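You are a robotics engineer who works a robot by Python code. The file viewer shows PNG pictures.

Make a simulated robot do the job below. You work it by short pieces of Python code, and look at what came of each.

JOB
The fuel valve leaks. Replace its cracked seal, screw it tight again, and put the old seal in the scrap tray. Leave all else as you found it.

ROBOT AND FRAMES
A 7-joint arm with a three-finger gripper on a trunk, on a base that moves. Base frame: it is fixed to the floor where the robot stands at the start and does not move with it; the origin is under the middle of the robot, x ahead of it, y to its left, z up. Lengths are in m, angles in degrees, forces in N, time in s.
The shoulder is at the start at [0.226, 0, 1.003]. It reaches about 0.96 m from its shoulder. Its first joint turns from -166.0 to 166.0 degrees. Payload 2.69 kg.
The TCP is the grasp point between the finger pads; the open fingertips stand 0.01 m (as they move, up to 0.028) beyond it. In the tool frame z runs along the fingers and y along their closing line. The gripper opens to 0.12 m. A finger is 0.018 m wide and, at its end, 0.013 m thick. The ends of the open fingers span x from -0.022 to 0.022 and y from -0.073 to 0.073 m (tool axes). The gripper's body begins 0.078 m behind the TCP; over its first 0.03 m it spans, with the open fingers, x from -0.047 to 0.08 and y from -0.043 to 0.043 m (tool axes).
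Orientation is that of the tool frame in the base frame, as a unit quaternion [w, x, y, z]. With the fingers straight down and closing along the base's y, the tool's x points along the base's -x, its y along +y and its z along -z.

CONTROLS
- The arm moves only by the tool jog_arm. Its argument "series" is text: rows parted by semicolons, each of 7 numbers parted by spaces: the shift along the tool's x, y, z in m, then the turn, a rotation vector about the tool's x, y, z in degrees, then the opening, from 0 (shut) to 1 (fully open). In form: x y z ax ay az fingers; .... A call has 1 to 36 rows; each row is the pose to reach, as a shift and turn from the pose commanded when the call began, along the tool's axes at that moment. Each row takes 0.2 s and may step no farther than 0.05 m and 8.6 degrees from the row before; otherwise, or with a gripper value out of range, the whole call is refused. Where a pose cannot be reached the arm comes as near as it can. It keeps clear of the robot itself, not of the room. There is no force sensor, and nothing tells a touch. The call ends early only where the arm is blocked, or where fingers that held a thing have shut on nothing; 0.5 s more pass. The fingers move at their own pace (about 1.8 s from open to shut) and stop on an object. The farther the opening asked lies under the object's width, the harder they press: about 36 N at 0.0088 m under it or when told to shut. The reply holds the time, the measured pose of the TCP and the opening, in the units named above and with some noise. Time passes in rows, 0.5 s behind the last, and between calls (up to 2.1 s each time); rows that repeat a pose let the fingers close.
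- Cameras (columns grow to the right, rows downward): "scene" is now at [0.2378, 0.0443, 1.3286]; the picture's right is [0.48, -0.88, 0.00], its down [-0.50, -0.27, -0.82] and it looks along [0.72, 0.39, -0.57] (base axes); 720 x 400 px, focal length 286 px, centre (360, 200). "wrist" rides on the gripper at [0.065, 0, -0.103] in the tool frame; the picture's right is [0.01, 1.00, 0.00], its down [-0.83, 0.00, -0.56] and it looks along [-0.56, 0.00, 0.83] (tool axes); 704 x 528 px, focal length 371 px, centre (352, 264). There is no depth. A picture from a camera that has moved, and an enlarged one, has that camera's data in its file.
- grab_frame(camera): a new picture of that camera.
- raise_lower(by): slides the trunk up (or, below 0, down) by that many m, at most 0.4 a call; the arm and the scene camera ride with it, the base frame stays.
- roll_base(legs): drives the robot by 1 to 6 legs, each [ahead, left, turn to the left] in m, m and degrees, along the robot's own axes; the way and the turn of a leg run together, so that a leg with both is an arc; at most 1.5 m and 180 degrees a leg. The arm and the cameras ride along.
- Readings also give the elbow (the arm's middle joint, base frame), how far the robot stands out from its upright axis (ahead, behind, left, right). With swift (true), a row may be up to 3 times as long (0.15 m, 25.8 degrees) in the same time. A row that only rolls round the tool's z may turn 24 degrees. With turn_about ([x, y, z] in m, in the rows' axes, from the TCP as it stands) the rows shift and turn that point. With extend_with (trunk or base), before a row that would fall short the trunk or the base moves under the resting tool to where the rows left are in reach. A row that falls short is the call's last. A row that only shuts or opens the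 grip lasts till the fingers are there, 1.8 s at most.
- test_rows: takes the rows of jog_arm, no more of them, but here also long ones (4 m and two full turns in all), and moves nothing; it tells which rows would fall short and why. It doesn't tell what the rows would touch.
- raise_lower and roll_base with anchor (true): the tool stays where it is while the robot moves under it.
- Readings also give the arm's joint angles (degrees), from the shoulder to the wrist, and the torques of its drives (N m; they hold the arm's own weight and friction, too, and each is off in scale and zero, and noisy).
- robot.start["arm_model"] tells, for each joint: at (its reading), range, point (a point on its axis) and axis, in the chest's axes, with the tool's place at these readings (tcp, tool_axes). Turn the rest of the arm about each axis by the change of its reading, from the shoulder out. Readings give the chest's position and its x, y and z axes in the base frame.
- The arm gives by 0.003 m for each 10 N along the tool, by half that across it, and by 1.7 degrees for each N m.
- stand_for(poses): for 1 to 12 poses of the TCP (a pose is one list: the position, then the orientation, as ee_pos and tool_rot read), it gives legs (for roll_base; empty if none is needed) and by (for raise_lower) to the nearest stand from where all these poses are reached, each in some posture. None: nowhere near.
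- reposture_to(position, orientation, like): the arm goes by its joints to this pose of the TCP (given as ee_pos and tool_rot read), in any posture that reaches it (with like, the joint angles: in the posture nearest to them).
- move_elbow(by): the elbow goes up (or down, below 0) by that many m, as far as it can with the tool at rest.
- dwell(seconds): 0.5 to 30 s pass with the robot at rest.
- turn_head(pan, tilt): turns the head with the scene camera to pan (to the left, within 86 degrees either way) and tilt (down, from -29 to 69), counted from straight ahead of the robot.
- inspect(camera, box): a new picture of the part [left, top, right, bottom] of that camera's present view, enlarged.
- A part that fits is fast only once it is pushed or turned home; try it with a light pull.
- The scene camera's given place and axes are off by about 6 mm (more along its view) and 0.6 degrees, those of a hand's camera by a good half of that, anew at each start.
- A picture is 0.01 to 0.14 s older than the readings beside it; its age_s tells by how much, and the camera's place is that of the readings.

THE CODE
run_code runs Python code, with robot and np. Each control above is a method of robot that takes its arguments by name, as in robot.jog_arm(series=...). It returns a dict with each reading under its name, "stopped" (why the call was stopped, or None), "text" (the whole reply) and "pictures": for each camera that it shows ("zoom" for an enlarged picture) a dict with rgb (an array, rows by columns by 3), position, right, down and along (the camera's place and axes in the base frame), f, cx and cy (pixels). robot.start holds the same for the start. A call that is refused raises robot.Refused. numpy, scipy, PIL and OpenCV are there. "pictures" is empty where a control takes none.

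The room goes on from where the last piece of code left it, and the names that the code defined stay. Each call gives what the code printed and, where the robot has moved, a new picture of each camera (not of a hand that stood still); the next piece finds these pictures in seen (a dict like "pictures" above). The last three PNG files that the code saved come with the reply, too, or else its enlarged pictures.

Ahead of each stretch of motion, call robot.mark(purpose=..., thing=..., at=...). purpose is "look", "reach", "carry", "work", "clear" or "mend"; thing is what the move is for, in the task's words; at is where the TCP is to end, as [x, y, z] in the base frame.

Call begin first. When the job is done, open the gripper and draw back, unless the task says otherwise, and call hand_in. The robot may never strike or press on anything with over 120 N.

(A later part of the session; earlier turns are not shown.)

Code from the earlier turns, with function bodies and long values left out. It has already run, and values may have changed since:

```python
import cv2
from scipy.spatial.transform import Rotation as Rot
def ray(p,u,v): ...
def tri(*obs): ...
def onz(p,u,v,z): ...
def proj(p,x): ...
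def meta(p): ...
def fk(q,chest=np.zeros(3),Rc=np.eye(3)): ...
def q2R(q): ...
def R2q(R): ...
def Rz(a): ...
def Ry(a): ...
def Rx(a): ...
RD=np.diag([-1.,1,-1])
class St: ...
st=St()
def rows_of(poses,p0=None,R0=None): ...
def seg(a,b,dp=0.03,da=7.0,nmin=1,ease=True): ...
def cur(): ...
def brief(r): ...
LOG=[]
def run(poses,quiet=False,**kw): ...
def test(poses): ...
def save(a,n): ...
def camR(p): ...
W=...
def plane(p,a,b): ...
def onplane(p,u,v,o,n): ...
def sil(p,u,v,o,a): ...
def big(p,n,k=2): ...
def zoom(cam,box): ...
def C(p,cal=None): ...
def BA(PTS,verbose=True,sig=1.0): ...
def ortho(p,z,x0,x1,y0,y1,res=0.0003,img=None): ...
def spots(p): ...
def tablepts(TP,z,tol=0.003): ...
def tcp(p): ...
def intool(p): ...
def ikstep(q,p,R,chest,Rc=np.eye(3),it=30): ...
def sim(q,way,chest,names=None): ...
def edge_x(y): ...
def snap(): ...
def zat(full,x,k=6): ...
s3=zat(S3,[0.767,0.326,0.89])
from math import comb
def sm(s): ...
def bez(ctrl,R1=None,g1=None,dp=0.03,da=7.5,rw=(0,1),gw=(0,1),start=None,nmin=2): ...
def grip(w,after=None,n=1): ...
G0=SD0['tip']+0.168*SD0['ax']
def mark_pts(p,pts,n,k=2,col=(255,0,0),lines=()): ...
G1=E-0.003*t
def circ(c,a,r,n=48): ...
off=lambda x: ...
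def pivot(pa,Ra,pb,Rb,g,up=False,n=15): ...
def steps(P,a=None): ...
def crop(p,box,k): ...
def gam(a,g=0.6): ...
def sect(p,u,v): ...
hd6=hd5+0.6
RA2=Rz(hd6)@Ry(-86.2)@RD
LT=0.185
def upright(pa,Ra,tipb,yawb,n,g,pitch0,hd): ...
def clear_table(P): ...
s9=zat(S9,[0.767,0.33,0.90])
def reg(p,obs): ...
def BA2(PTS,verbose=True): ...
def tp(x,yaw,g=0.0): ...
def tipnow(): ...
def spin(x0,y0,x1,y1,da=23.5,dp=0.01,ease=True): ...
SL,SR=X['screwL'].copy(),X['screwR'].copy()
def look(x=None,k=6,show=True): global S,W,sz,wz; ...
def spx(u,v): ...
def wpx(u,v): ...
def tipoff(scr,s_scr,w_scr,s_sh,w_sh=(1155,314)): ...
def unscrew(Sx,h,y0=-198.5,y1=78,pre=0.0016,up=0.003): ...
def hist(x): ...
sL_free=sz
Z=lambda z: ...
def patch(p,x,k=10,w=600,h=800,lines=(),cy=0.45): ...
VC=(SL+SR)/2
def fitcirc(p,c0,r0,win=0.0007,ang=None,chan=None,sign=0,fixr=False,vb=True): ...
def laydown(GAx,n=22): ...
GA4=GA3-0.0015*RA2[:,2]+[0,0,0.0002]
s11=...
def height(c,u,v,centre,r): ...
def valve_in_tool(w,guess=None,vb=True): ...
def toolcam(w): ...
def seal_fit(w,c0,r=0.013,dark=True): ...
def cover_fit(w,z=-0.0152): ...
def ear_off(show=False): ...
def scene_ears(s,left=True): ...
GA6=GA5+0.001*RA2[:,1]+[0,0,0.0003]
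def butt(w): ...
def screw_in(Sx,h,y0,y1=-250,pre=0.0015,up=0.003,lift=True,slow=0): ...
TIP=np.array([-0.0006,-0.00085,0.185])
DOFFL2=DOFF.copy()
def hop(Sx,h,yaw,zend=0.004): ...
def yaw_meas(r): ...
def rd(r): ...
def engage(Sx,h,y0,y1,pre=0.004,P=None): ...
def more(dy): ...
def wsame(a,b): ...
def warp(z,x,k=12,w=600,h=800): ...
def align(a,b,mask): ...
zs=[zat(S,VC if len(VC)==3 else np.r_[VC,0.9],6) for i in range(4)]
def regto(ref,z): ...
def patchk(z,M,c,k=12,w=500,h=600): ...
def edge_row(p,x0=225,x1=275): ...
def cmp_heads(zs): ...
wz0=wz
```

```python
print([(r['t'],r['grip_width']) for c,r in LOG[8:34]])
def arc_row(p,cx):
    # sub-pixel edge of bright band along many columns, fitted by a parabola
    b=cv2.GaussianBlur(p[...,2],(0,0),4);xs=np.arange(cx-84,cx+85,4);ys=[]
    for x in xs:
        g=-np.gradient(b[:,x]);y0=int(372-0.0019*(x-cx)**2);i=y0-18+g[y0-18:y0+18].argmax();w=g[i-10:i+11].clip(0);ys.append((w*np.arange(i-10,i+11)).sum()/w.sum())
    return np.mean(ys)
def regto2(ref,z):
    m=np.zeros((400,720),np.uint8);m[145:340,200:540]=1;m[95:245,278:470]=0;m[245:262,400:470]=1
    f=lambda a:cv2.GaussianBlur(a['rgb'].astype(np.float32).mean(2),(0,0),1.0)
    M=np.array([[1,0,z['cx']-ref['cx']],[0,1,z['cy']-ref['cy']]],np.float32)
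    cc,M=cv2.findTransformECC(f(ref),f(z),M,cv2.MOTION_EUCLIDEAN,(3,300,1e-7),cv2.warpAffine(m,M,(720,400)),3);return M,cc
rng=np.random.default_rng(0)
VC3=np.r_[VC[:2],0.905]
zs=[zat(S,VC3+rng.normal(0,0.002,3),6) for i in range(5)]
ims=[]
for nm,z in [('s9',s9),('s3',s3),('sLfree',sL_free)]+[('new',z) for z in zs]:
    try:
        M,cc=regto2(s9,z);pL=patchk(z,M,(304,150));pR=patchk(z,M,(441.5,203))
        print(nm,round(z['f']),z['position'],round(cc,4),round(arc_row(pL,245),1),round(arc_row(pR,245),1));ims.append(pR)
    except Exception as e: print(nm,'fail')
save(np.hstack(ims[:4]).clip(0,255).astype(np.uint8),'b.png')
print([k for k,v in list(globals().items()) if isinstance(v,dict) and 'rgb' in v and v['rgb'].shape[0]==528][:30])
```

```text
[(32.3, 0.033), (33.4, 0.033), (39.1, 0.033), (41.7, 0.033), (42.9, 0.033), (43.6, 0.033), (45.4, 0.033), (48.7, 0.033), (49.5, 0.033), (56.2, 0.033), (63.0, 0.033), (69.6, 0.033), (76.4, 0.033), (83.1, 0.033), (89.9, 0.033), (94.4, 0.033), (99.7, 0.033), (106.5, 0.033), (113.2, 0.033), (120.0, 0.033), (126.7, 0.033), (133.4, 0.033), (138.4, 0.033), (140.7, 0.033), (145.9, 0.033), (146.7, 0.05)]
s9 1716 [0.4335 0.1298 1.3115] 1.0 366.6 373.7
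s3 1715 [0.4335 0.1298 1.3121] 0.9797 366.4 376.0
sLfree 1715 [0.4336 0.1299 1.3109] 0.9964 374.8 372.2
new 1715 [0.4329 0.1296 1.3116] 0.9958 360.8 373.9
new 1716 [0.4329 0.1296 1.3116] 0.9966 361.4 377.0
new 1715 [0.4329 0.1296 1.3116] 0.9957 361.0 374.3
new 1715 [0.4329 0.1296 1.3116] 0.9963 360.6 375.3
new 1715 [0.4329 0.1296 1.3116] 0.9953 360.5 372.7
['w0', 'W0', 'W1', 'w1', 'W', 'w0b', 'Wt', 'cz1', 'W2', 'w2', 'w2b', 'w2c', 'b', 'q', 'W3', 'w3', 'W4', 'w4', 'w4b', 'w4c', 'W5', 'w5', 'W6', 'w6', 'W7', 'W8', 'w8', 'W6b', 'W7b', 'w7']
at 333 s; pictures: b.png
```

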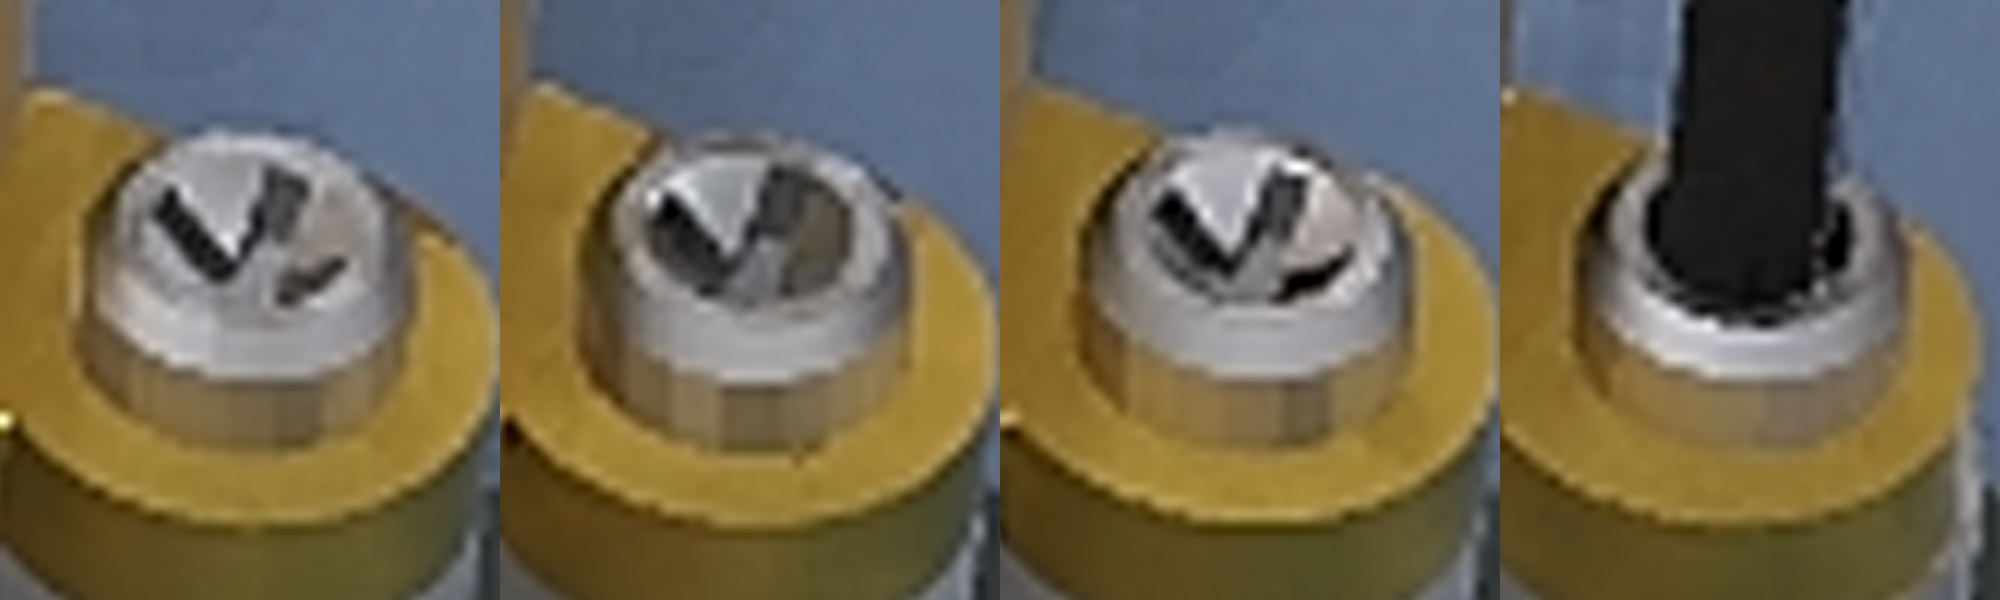

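```python
def with_state(pose,yaw,fn):
    sv=(st.p,st.R,st.yaw);st.p,st.R,st.yaw=np.array(pose[0]),pose[1],yaw
    try: return fn()
    finally: st.p,st.R,st.yaw=sv
def liftout(Sx):
    y=st.yaw;return [tp(Sx+[0,0,-0.006],y+3),tp(Sx+[0,0,-0.003],y+6),tp(Sx+[0,0,0.0005],y+6),tp(Sx+[0,0,0.004],y+6)],y+6
P,y=liftout(SR)
DOFF=DOFFL2.copy();TIP_old=np.array(TIP);TIP=TIP_old+[-0.0002,0.0006,0]
P+=with_state(P[-1],y,lambda:hop(SL,0.0002,21.8))
robot.mark(purpose='reach',thing='left screw of the fuel valve',at=list(P[-1][0]))
print(len(P));r=run(P);st.yaw=21.8
look(SL)
```

```text
23
t 338.6 stopped None ee [0.7628, 0.352, 1.1019] rot [-0.003, -0.189, 0.982, 0.001] grip 0.0324
 q [13.9, 114.1, -59.6, 94.2, -60.3, 115.4, -107.8] tau [-1.64, 11.23, 6.18, -4.93, 0.01, -0.08, -0.03] elbow [0.754, 0.0321, 1.1678] chest [0.3356, 0.0798, 1.0029] base [0.2062, 0.08, 0.1]
 err mm [0.7196 0.524  1.7143] deg [ 0.0475  0.3592 -0.0116]
at 339 s; pictures: scene, wrist, a.png
```

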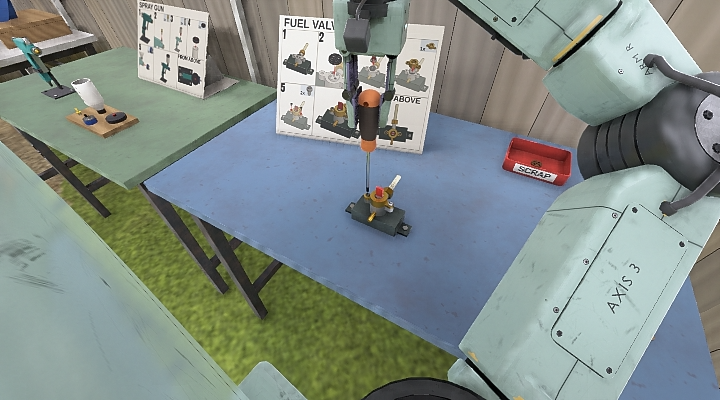

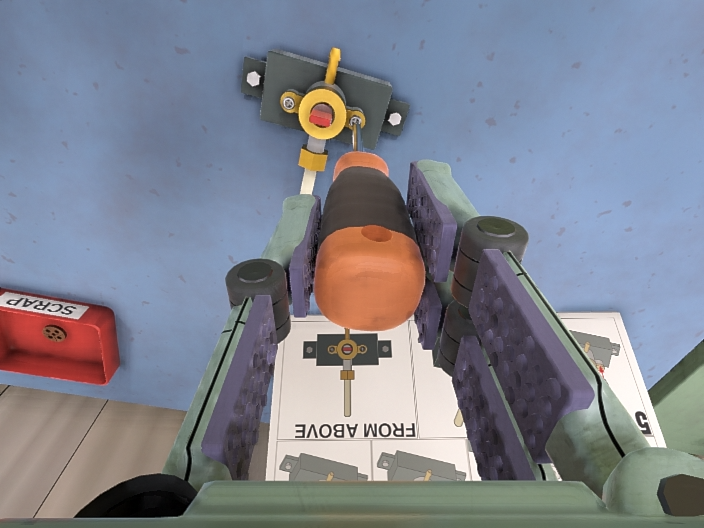

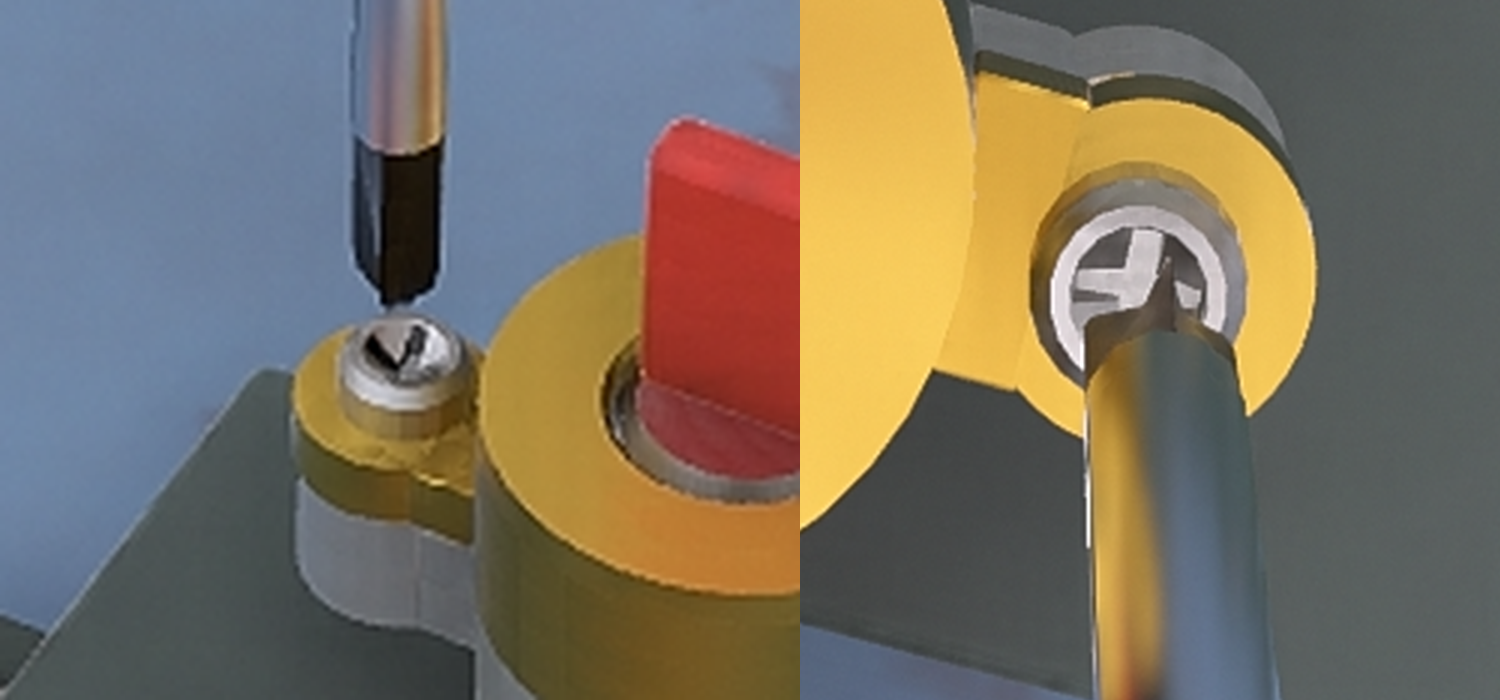

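```python
d=tipoff(SL+[0,0,0.0002],(402,350),(1138,295),(398,262),(1158,326));print(d,DOFF)
if np.linalg.norm((d-DOFF)[:2])<0.0015:
    DOFF=np.array([0.3*DOFF[0]+0.7*d[0],0.3*DOFF[1]+0.7*d[1],DOFF[2]])
    robot.mark(purpose='work',thing='left screw of the fuel valve',at=list(tp(SL+[0,0,-0.004],-95)[0]))
    r=engage(SL,0.0002,21.8,-84)
    look(SL)
    save(gam(crop(wz,(280,220,390,320),7),0.5),'b.png')
```

```text
shoulder-screw mm [-0.8109  0.1853  8.6676] [0.0002, 0.0002]
[-0.0003 -0.0005  0.0019] [ 0.0005 -0.0007  0.0013]
yaw -84 lag -0.09 dz mm 5.7 tq [-1.68, 8.76, 3.57, -4.06, -0.16, -0.26, -0.01] w 0.0324 None
at 341 s; pictures: scene, wrist, a.png, b.png
```

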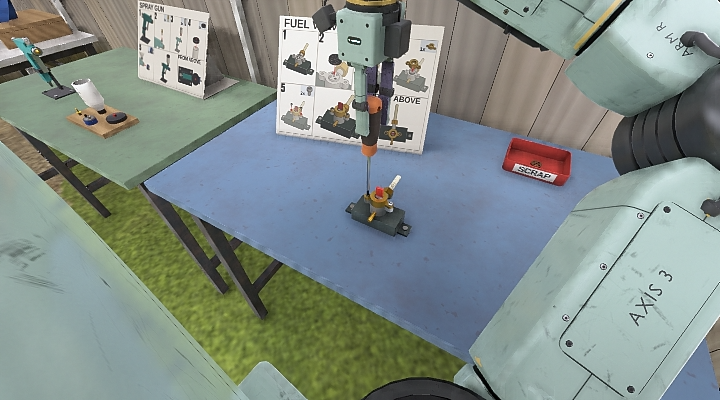

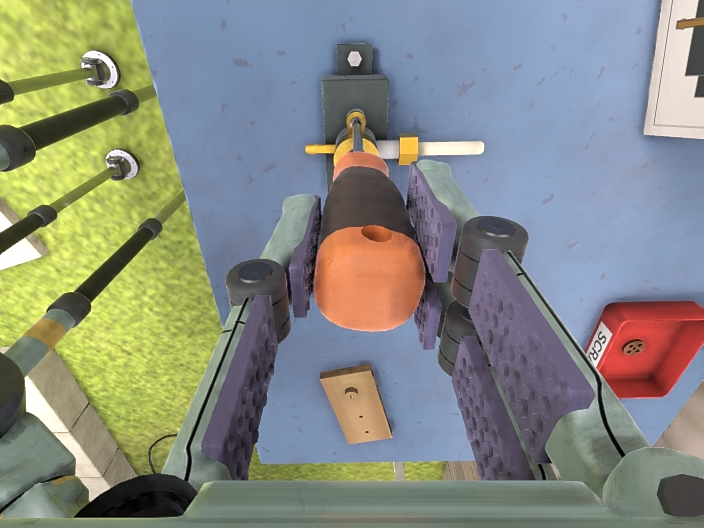

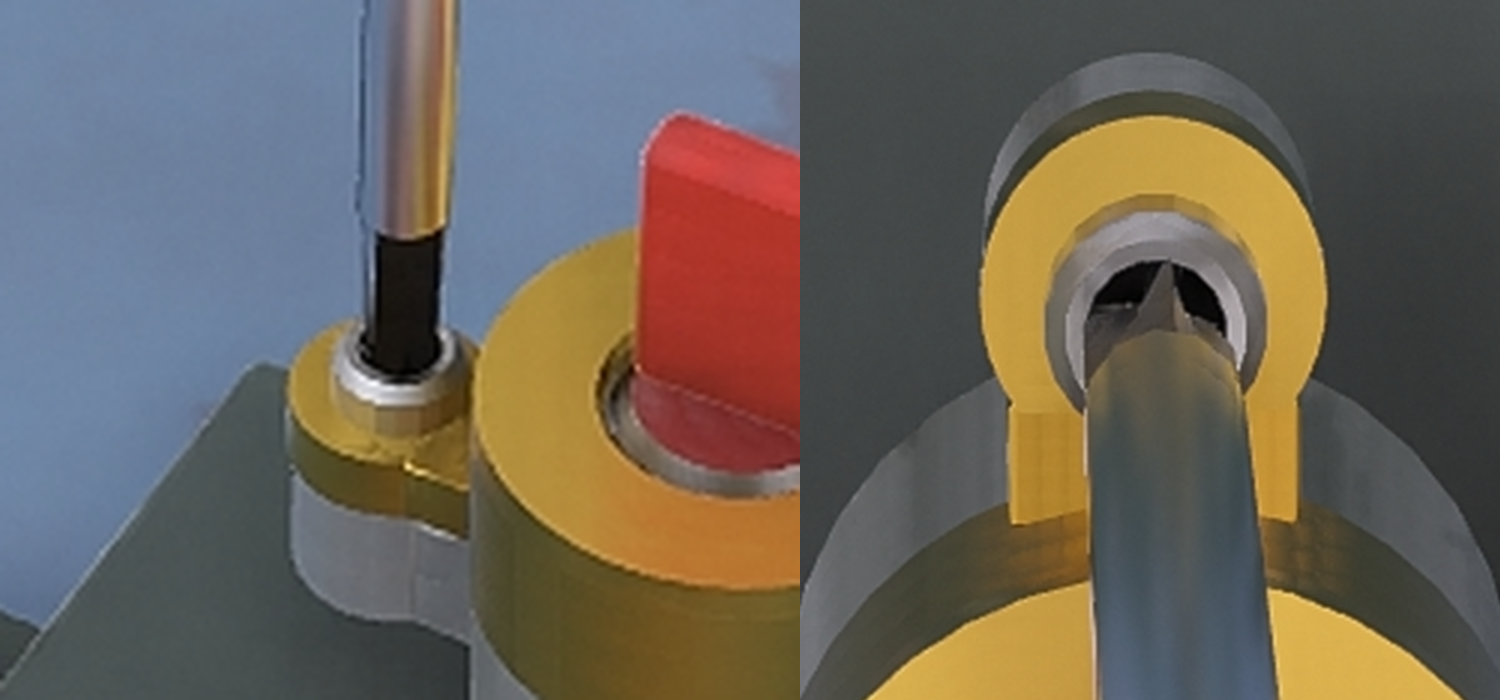

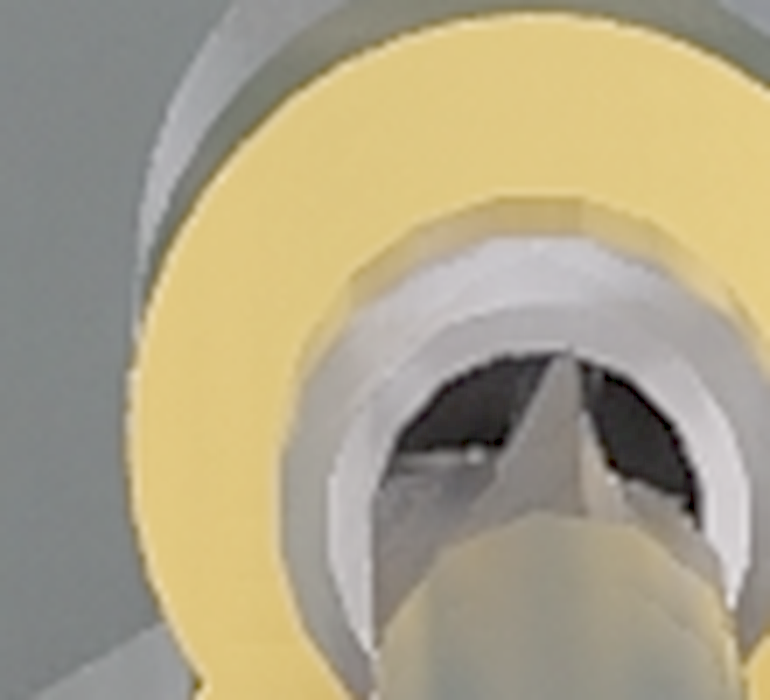

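```python
wzL0=wz
for dy in (40,24):
    r=more(dy)
    if r['stopped'] or abs(r['joint torques'][-1])>0.3 or (r['ee_pos'][2]-st.p[2])>0.0075 or abs(r['grip_width']-0.0324)>0.0002: break
look(SL)
save(np.hstack([gam(crop(wzL0,(280,220,390,320),7),0.5),gam(crop(wz,(280,220,390,320),7),0.5)]),'b.png')
```

```text
yaw -124 lag 0.36 dz mm 5.7 tq [-1.58, 9.06, 3.62, -4.07, 0.07, -0.17, 0.1] w 0.0324 None
yaw -148 lag 0.88 dz mm 6.2 tq [-1.45, 8.58, 4.2, -4.52, -0.18, -0.07, 0.19] w 0.0324 None
at 344 s; pictures: scene, wrist, a.png, b.png
```

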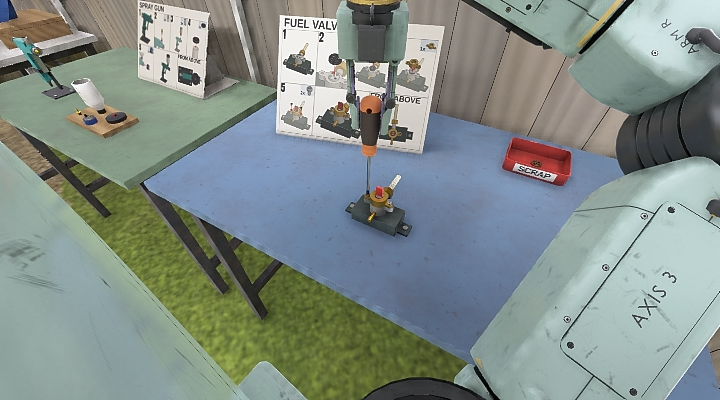

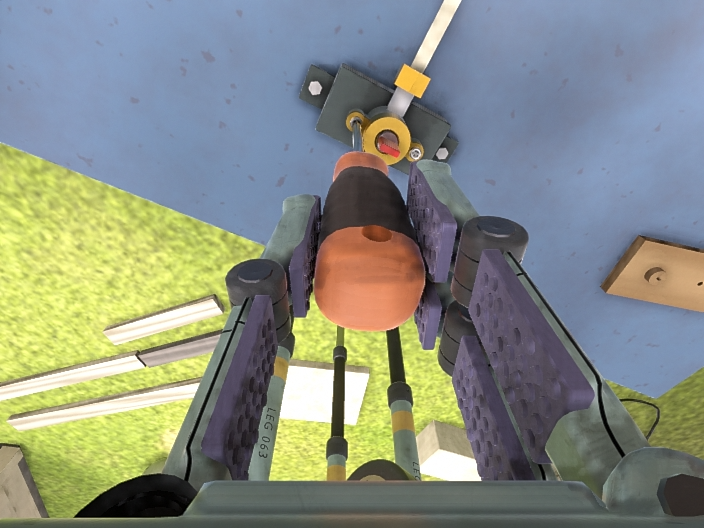

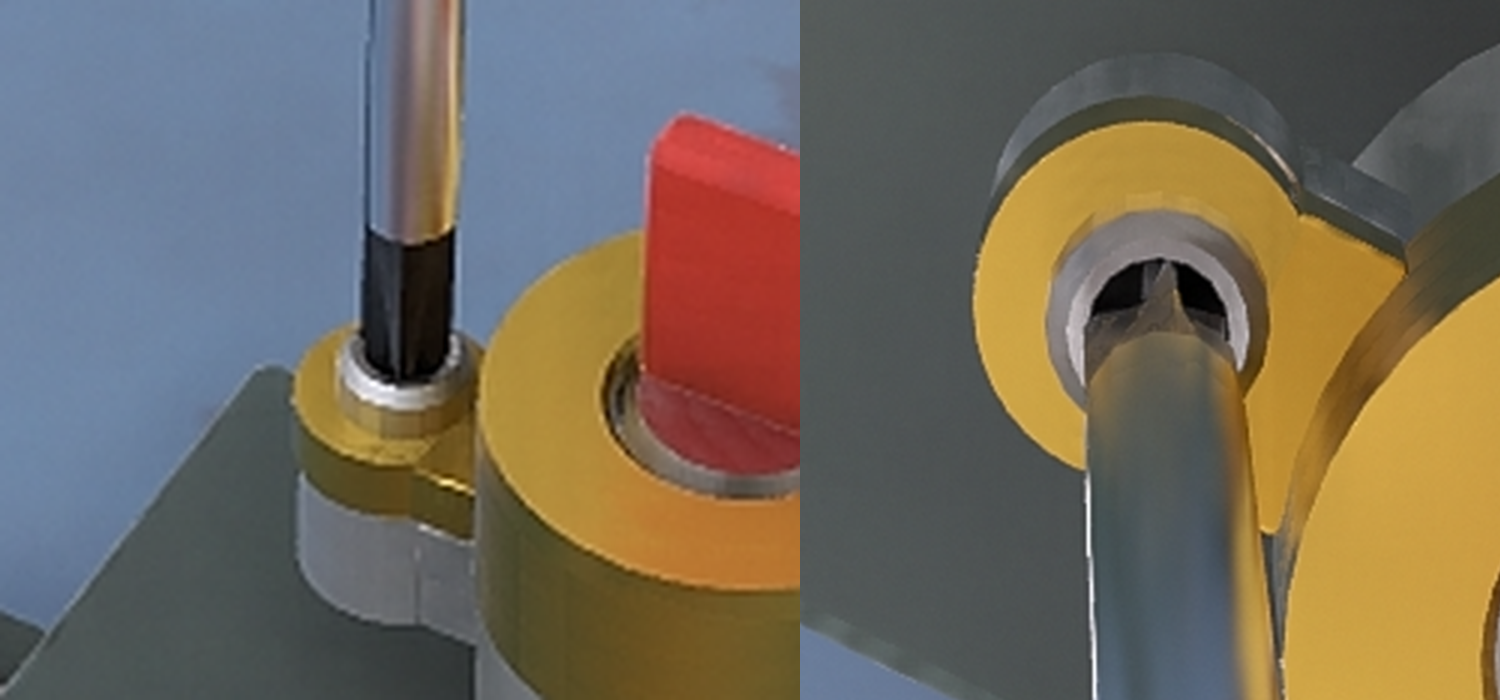

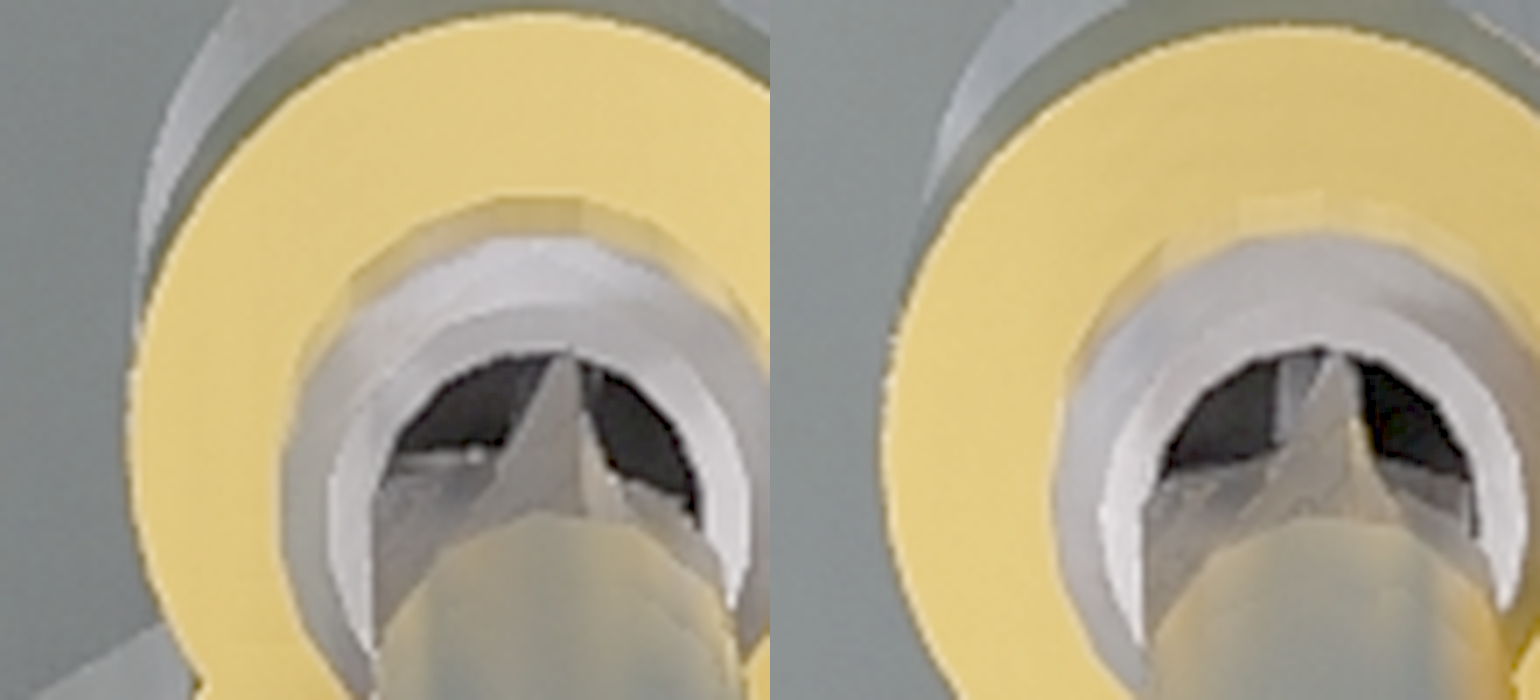

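```python
wz0=wz;Wb=W
r=more(32);look(SL)
save(np.hstack([gam(crop(wz0,(280,220,400,320),6),0.5),gam(crop(wz,(280,220,400,320),6),0.5)]),'b.png')
save(np.hstack([crop(Wb,(282,140,457,340),4),crop(W,(282,140,457,340),4)]),'c.png')
```

```text
yaw -180 lag 0.92 dz mm 6.2 tq [-1.23, 8.48, 3.61, -4.5, -0.18, 0.22, 0.43] w 0.0324 None
at 345 s; pictures: scene, wrist, a.png, b.png, c.png
```

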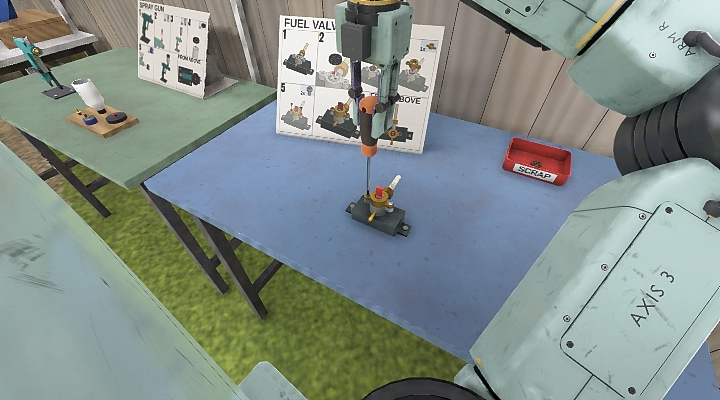

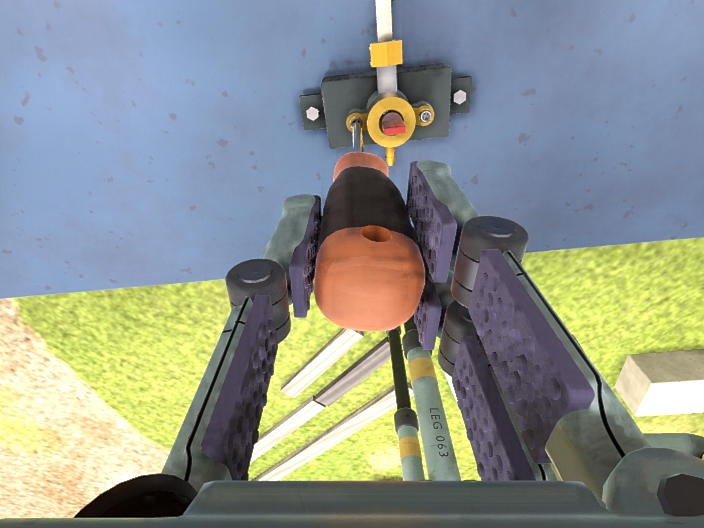

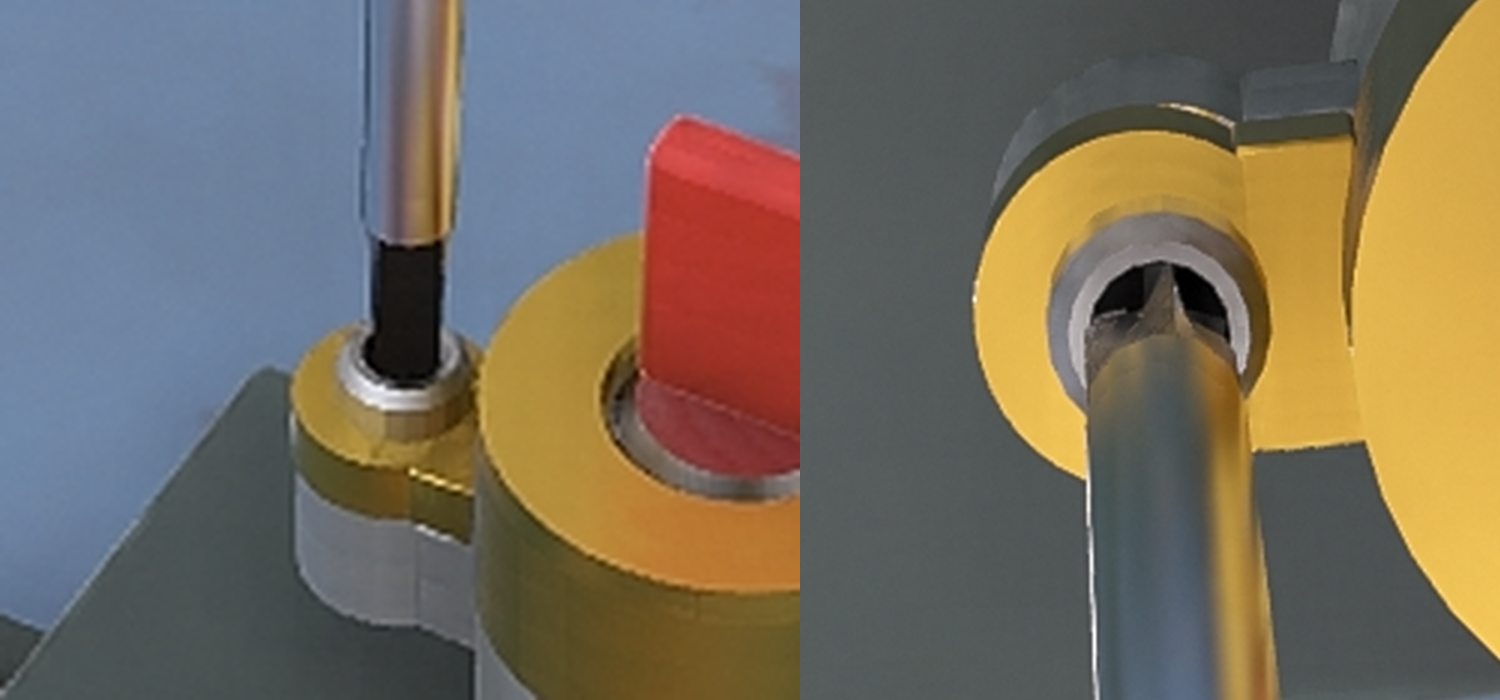

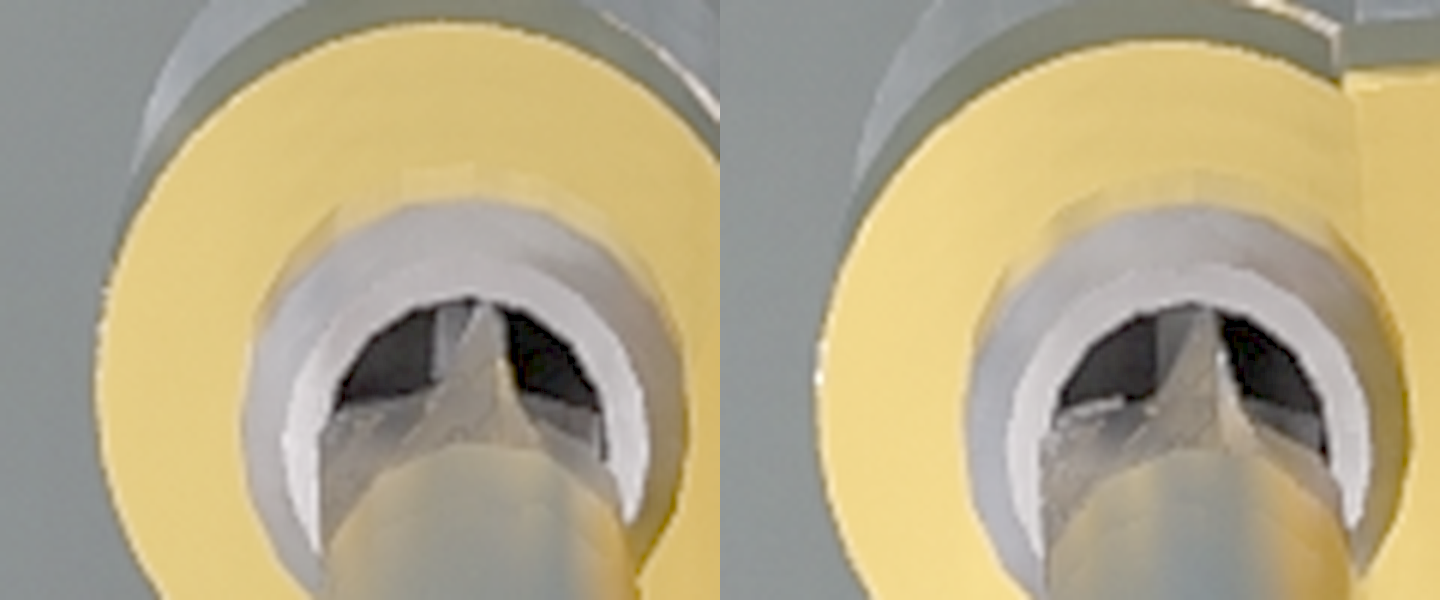

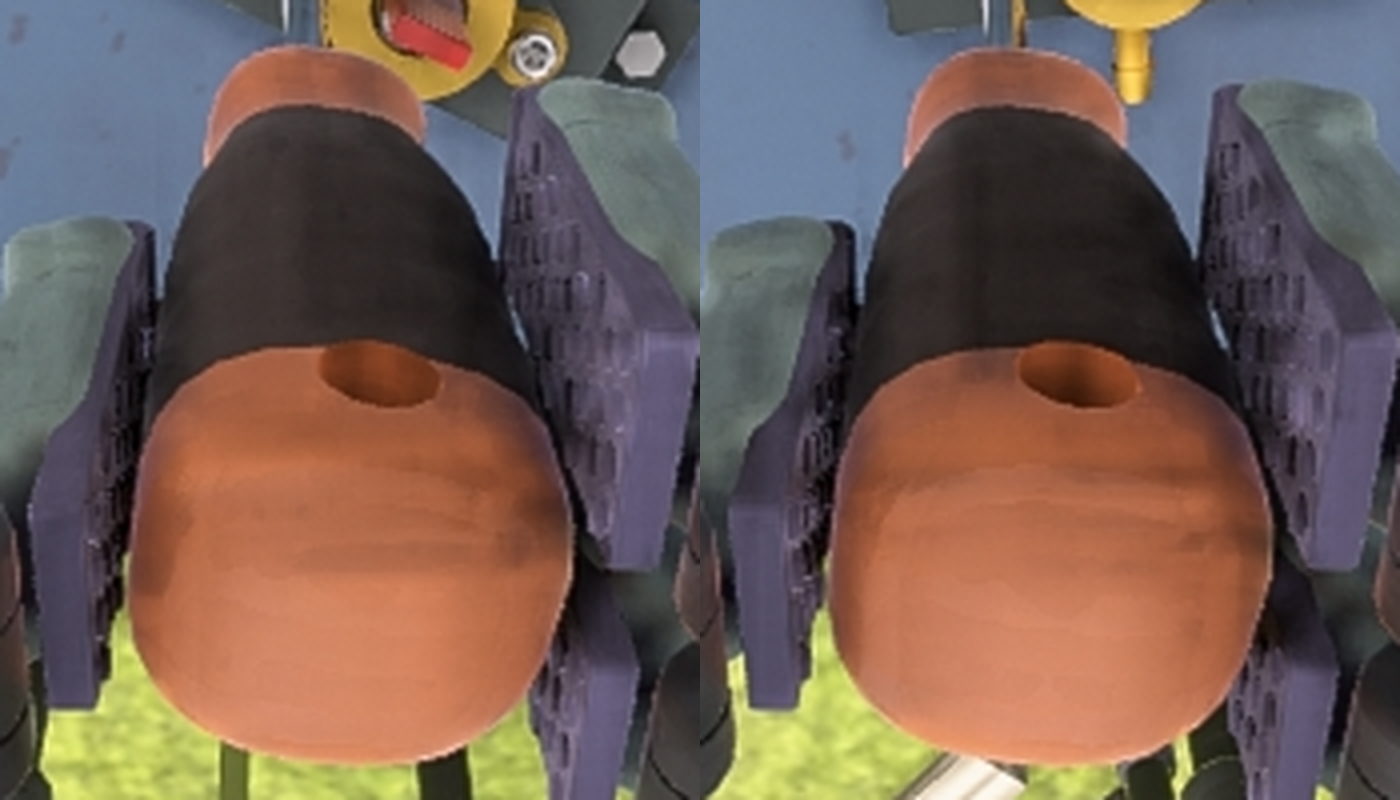

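```python
wz0=wz;Wb=W
r=more(15);look(SL,show=False)
save(np.hstack([crop(Wb,(282,140,457,340),4),crop(W,(282,140,457,340),4)]),'c.png')
zs=[zat(S,VC3+rng.normal(0,0.002,3),6) for i in range(6)]
for z in zs:
    M,cc=regto2(s9,z);print(round(cc,4),round(arc_row(patchk(z,M,(304,150)),245),1),round(arc_row(patchk(z,M,(441.5,203)),245),1))
cmp_heads(zs)
save(zoom('wrist',[330,80,447,168])['rgb'],'a.png')
```

```text
yaw -195 lag 1.22 dz mm 6.2 tq [-1.2, 8.47, 3.56, -4.56, 0.03, -0.07, 0.41] w 0.0324 None
0.9957 369.2 374.3
0.9966 369.5 375.4
0.9957 369.1 376.7
0.9959 369.0 375.0
0.9957 367.9 378.1
0.9959 369.4 376.2
old 370.3 new [np.float64(372.8), np.float64(374.5), np.float64(369.6), np.float64(372.2), np.float64(367.9), np.float64(370.3)]
old 377.9 new [np.float64(376.2), np.float64(377.6), np.float64(381.5), np.float64(380.8), np.float64(380.3), np.float64(382.0)]
at 346 s; pictures: scene, wrist, c.png, b.png, a.png
```

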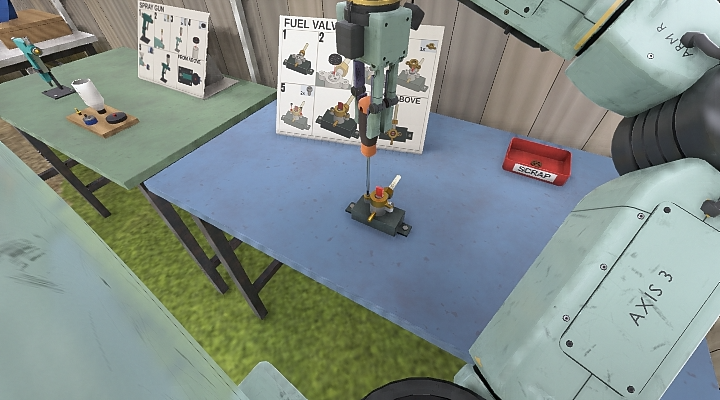

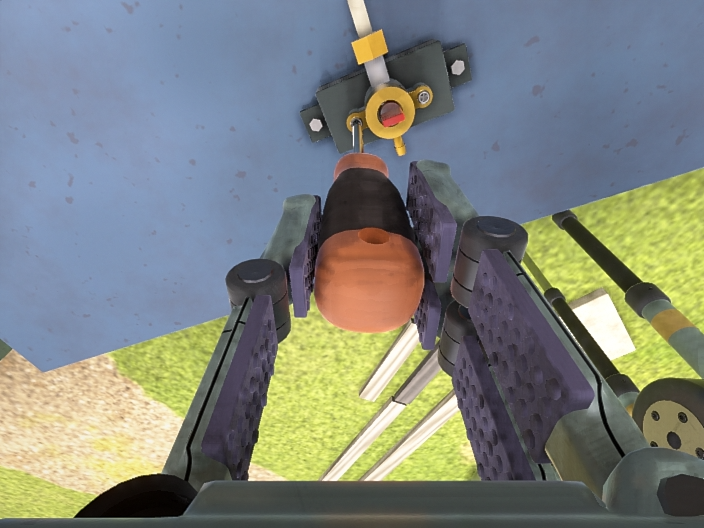

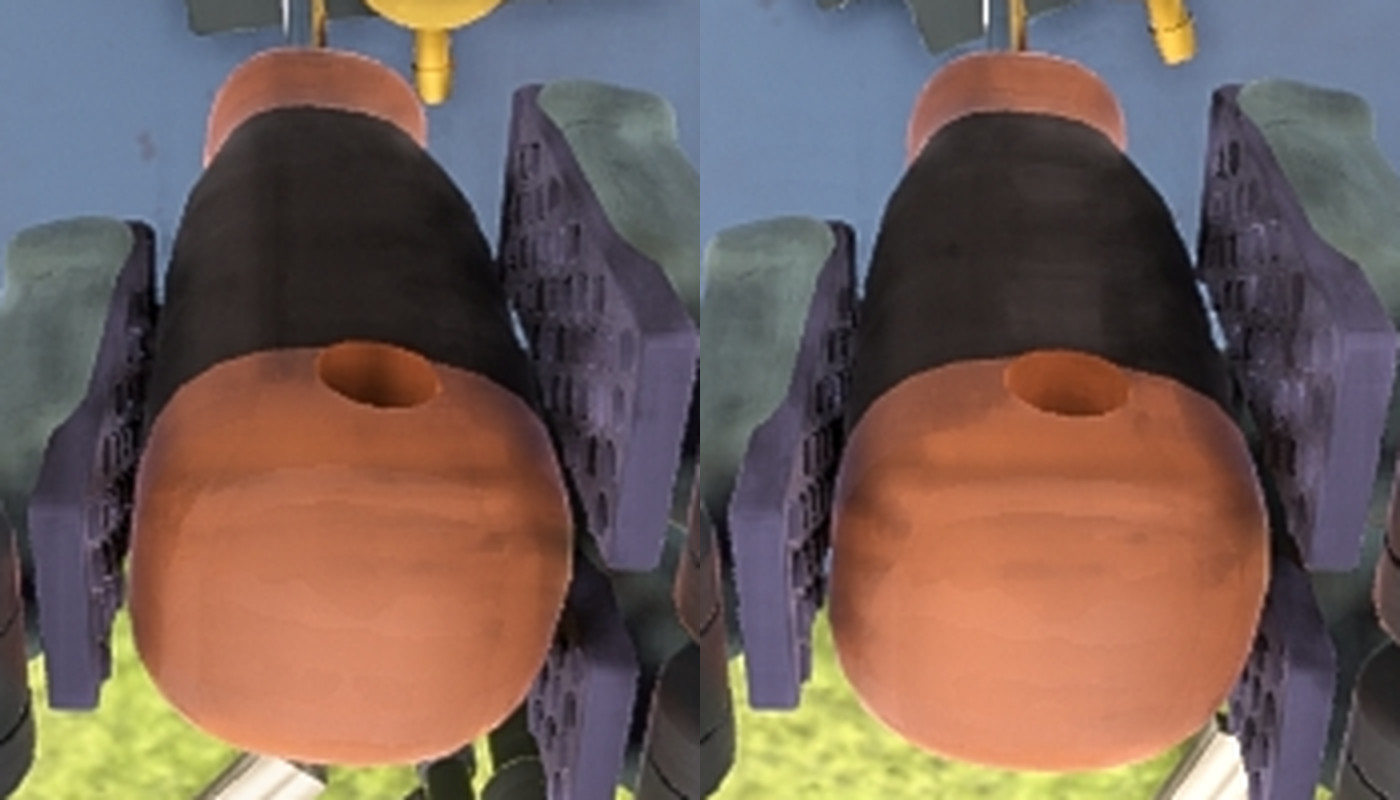

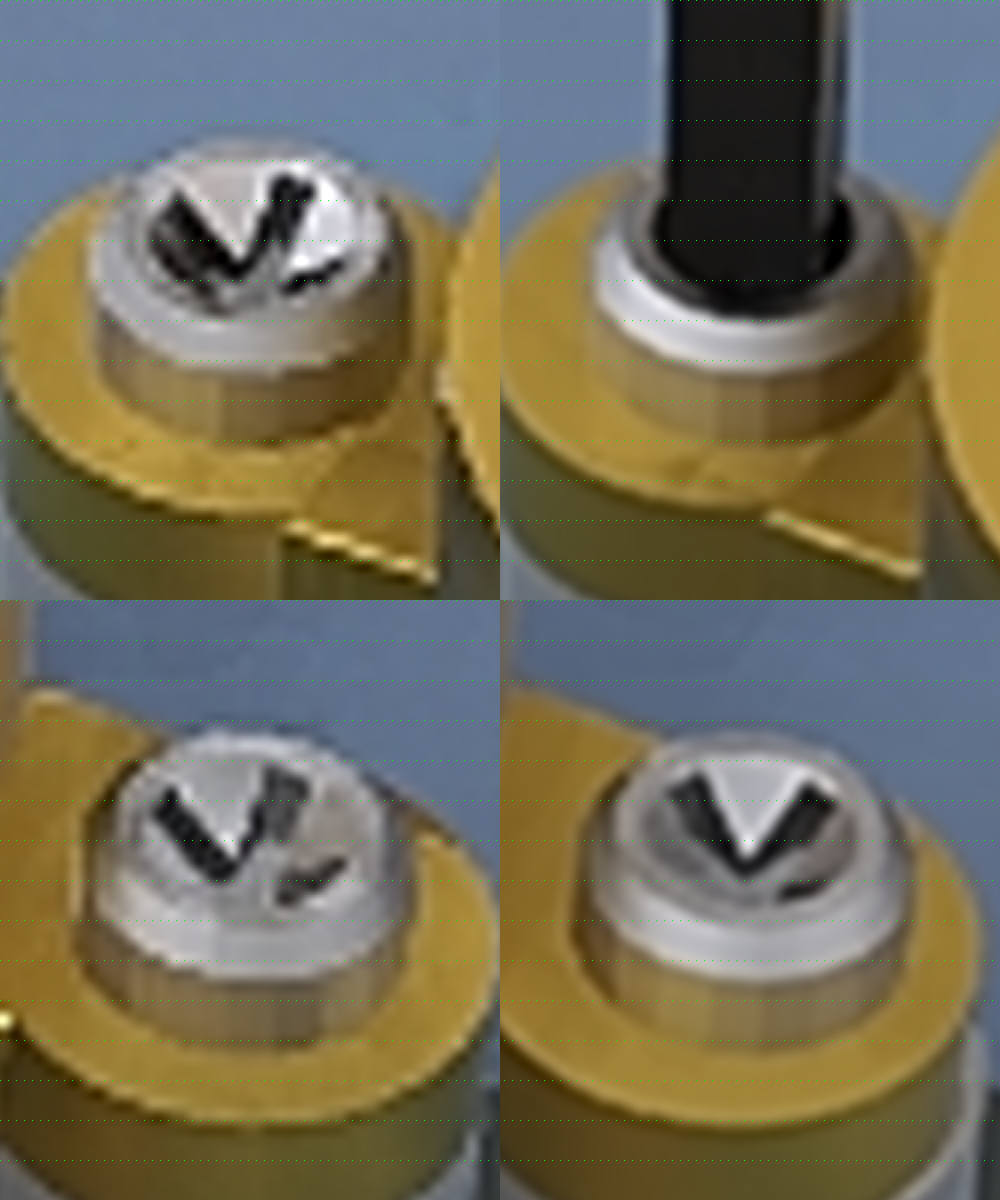

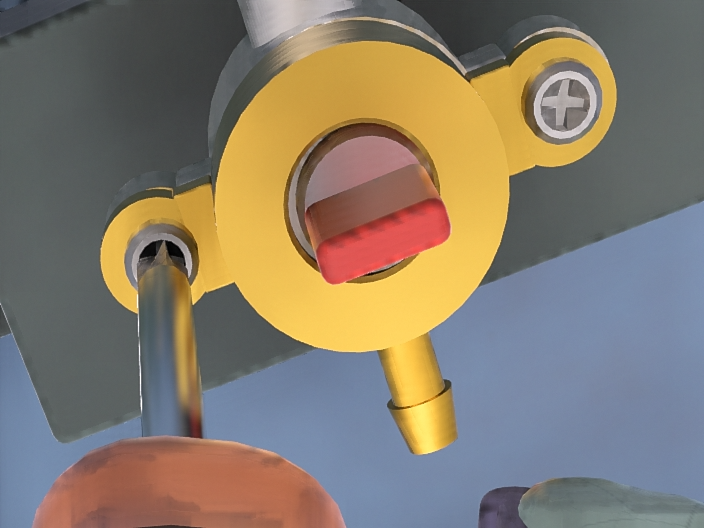

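```python
print(GA4,GA6,hd6,LT,G0,G1,np.abs(RA2-Rz(hd6)@Ry(-86.2)@RD).max())
def resample(F,da=8.3,dp=0.04,N=2000,ein=2,eout=3):
    ss=np.linspace(0,1,N+1);Q=[F(s) for s in ss]
    c=np.r_[0,np.cumsum([max(np.linalg.norm(b[0]-a[0])/dp,np.degrees(Rot.from_matrix(a[1].T@b[1]).magnitude())/da) for a,b in zip(Q,Q[1:])])]
    wi=list(np.arange(1,ein+1)/(ein+1));wo=list(np.arange(eout,0,-1)/(eout+1))
    w=np.array(wi+[1]*int(np.ceil(c[-1]-sum(wi)-sum(wo)))+wo)
    return [F(np.interp(x,c,ss)) for x in np.cumsum(w)/w.sum()*c[-1]]
P0,y=liftout(SL);P0=P0[:3]
GA7=GA4+[0,0,-0.0018];PIT=86.7;RA3=Rz(hd6)@Ry(-PIT)@RD
t0=P0[-1][0]+LT*P0[-1][1][:,2];pe=GA7+[0,0,0.006];t1=pe+LT*RA3[:,2]
Pc=np.array([t0,t0+[-0.005,0,0.06],t0+[-0.05,0.03,0.07],t1+[0.03,0,0.07],t1])
def F(s):
    k=np.clip((s-0.1)/0.88,0,1);ky=np.clip((s-0.015)/0.9,0,1)
    R=Rz(hd6)@Ry(-PIT*k)@RD@Rz((hd6-y)*(1-ky)**1.4)
    tpt=sum(comb(4,i)*s**i*(1-s)**(4-i)*Pc[i] for i in range(5));return (tpt-LT*R[:,2],R,0.0)
P=P0+resample(F,da=8.5,ein=0,eout=2)
print(len(P));print(steps(P))
for p,R,g in P: print(np.round(p,3),np.round(p+LT*R[:,2],3),np.round(p+R@[0.085,0,-0.103],3))
print(test(P[:36]))
```

```text
[0.546  0.5886 0.8656] [0.5465 0.5895 0.8651] 50.86485694273515 0.185 [0.677  0.3456 0.88  ] [0.5571 0.6077 0.88  ] 0.0
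36
(np.float64(0.03910926419515528), np.float64(8.366592140554406))
[0.764 0.351 1.09 ] [0.764 0.351 0.905] [0.847 0.333 1.193]
[0.764 0.351 1.093] [0.764 0.351 0.908] [0.848 0.338 1.196]
[0.764 0.351 1.096] [0.764 0.351 0.911] [0.848 0.338 1.199]
[0.763 0.351 1.105] [0.763 0.351 0.92 ] [0.848 0.349 1.208]
[0.762 0.352 1.109] [0.762 0.352 0.924] [0.847 0.362 1.212]
[0.761 0.353 1.114] [0.761 0.353 0.929] [0.843 0.375 1.217]
[0.759 0.353 1.118] [0.76  0.354 0.933] [0.836 0.387 1.222]
[0.753 0.349 1.122] [0.758 0.356 0.937] [0.822 0.39  1.228]
[0.747 0.346 1.125] [0.757 0.359 0.941] [0.806 0.394 1.235]
[0.74  0.344 1.127] [0.755 0.362 0.944] [0.789 0.396 1.24 ]
[0.734 0.342 1.129] [0.753 0.365 0.947] [0.77  0.398 1.245]
[0.727 0.34  1.13 ] [0.751 0.37  0.949] [0.75  0.399 1.248]
[0.72  0.34  1.131] [0.748 0.375 0.952] [0.729 0.399 1.25 ]
[0.713 0.341 1.131] [0.746 0.382 0.954] [0.707 0.399 1.251]
[0.705 0.342 1.13 ] [0.743 0.389 0.955] [0.685 0.398 1.25 ]
[0.698 0.344 1.129] [0.741 0.397 0.956] [0.663 0.396 1.246]
[0.69  0.348 1.126] [0.738 0.406 0.957] [0.641 0.394 1.241]
[0.683 0.352 1.123] [0.735 0.416 0.958] [0.619 0.392 1.234]
[0.675 0.358 1.119] [0.732 0.428 0.958] [0.599 0.39  1.224]
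[0.667 0.365 1.115] [0.729 0.44  0.957] [0.579 0.388 1.212]
[0.66  0.373 1.109] [0.726 0.454 0.957] [0.561 0.386 1.198]
[0.652 0.382 1.103] [0.723 0.469 0.955] [0.545 0.385 1.182]
[0.644 0.393 1.095] [0.719 0.485 0.953] [0.53  0.385 1.164]
[0.636 0.405 1.087] [0.716 0.502 0.951] [0.517 0.386 1.144]
[0.628 0.418 1.077] [0.712 0.521 0.948] [0.506 0.388 1.122]
[0.621 0.432 1.066] [0.709 0.54  0.945] [0.497 0.392 1.098]
[0.613 0.448 1.054] [0.705 0.561 0.94 ] [0.49  0.398 1.072]
[0.605 0.465 1.04 ] [0.701 0.583 0.935] [0.485 0.405 1.046]
[0.597 0.483 1.025] [0.697 0.606 0.93 ] [0.482 0.415 1.018]
[0.589 0.502 1.008] [0.693 0.629 0.923] [0.481 0.426 0.988]
[0.581 0.521 0.989] [0.688 0.653 0.915] [0.481 0.439 0.956]
[0.573 0.541 0.967] [0.684 0.677 0.906] [0.482 0.455 0.922]
[0.565 0.562 0.94 ] [0.678 0.701 0.894] [0.484 0.472 0.884]
[0.556 0.58  0.907] [0.671 0.722 0.879] [0.483 0.491 0.838]
[0.55  0.587 0.882] [0.666 0.73  0.868] [0.481 0.502 0.805]
[0.546 0.589 0.87 ] [0.663 0.732 0.859] [0.478 0.505 0.791]
every row is in reach
{'stopped': None, 'text': 'every row is in reach', 'every row is in reach': '', 'pictures': {}}
at 346 s; pictures: scene, wrist
```

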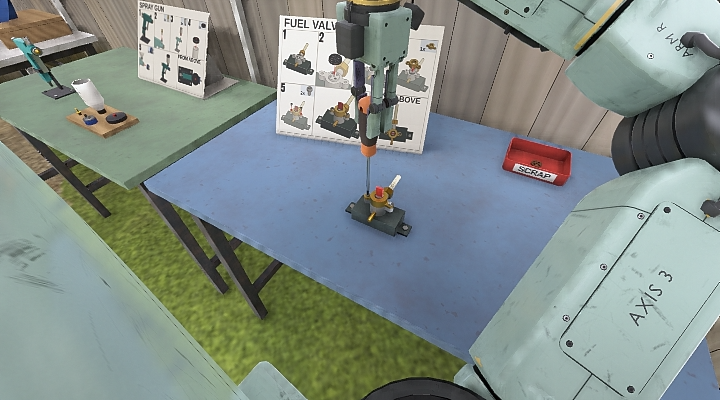

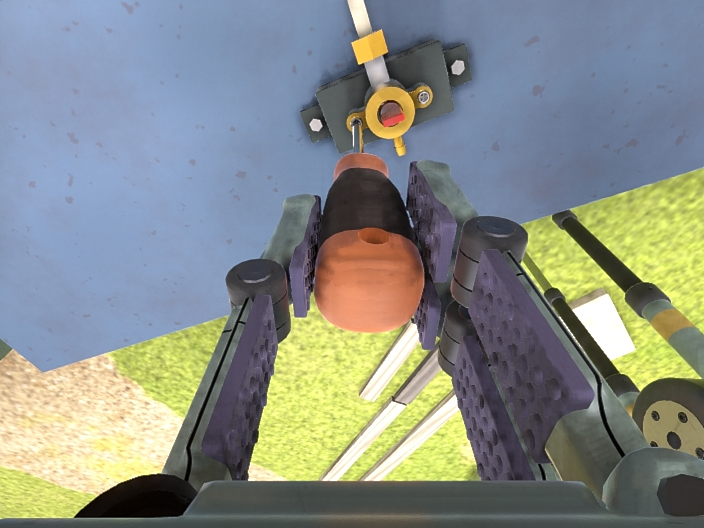

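```python
fine=[q for a,b in zip(P[-8:],P[-7:]) for q in seg(a,b,nmin=6)]+[(GA7,RA3,0)]
cl=clear_table(fine);print(cl,clear_table([(GA4,RA2,0)]))
if cl>clear_table([(GA4,RA2,0)])-0.0015:
    robot.mark(purpose='carry',thing='screwdriver',at=list(GA7))
    r=run(P)
    if not r['stopped']: r=run(seg(cur(),(GA7,RA3,0.0),dp=0.0021))
    S,W=snap();s40=zoom('scene',[150,165,285,240]);w40=zoom('wrist',[270,140,470,360])
    save(np.vstack([s40['rgb'],s11['rgb']]),'a.png');save(w40['rgb'],'b.png')
```

```text
0.0423893195628204 0.04567466007134002
at 346 s; pictures: none, as the robot has not moved
```

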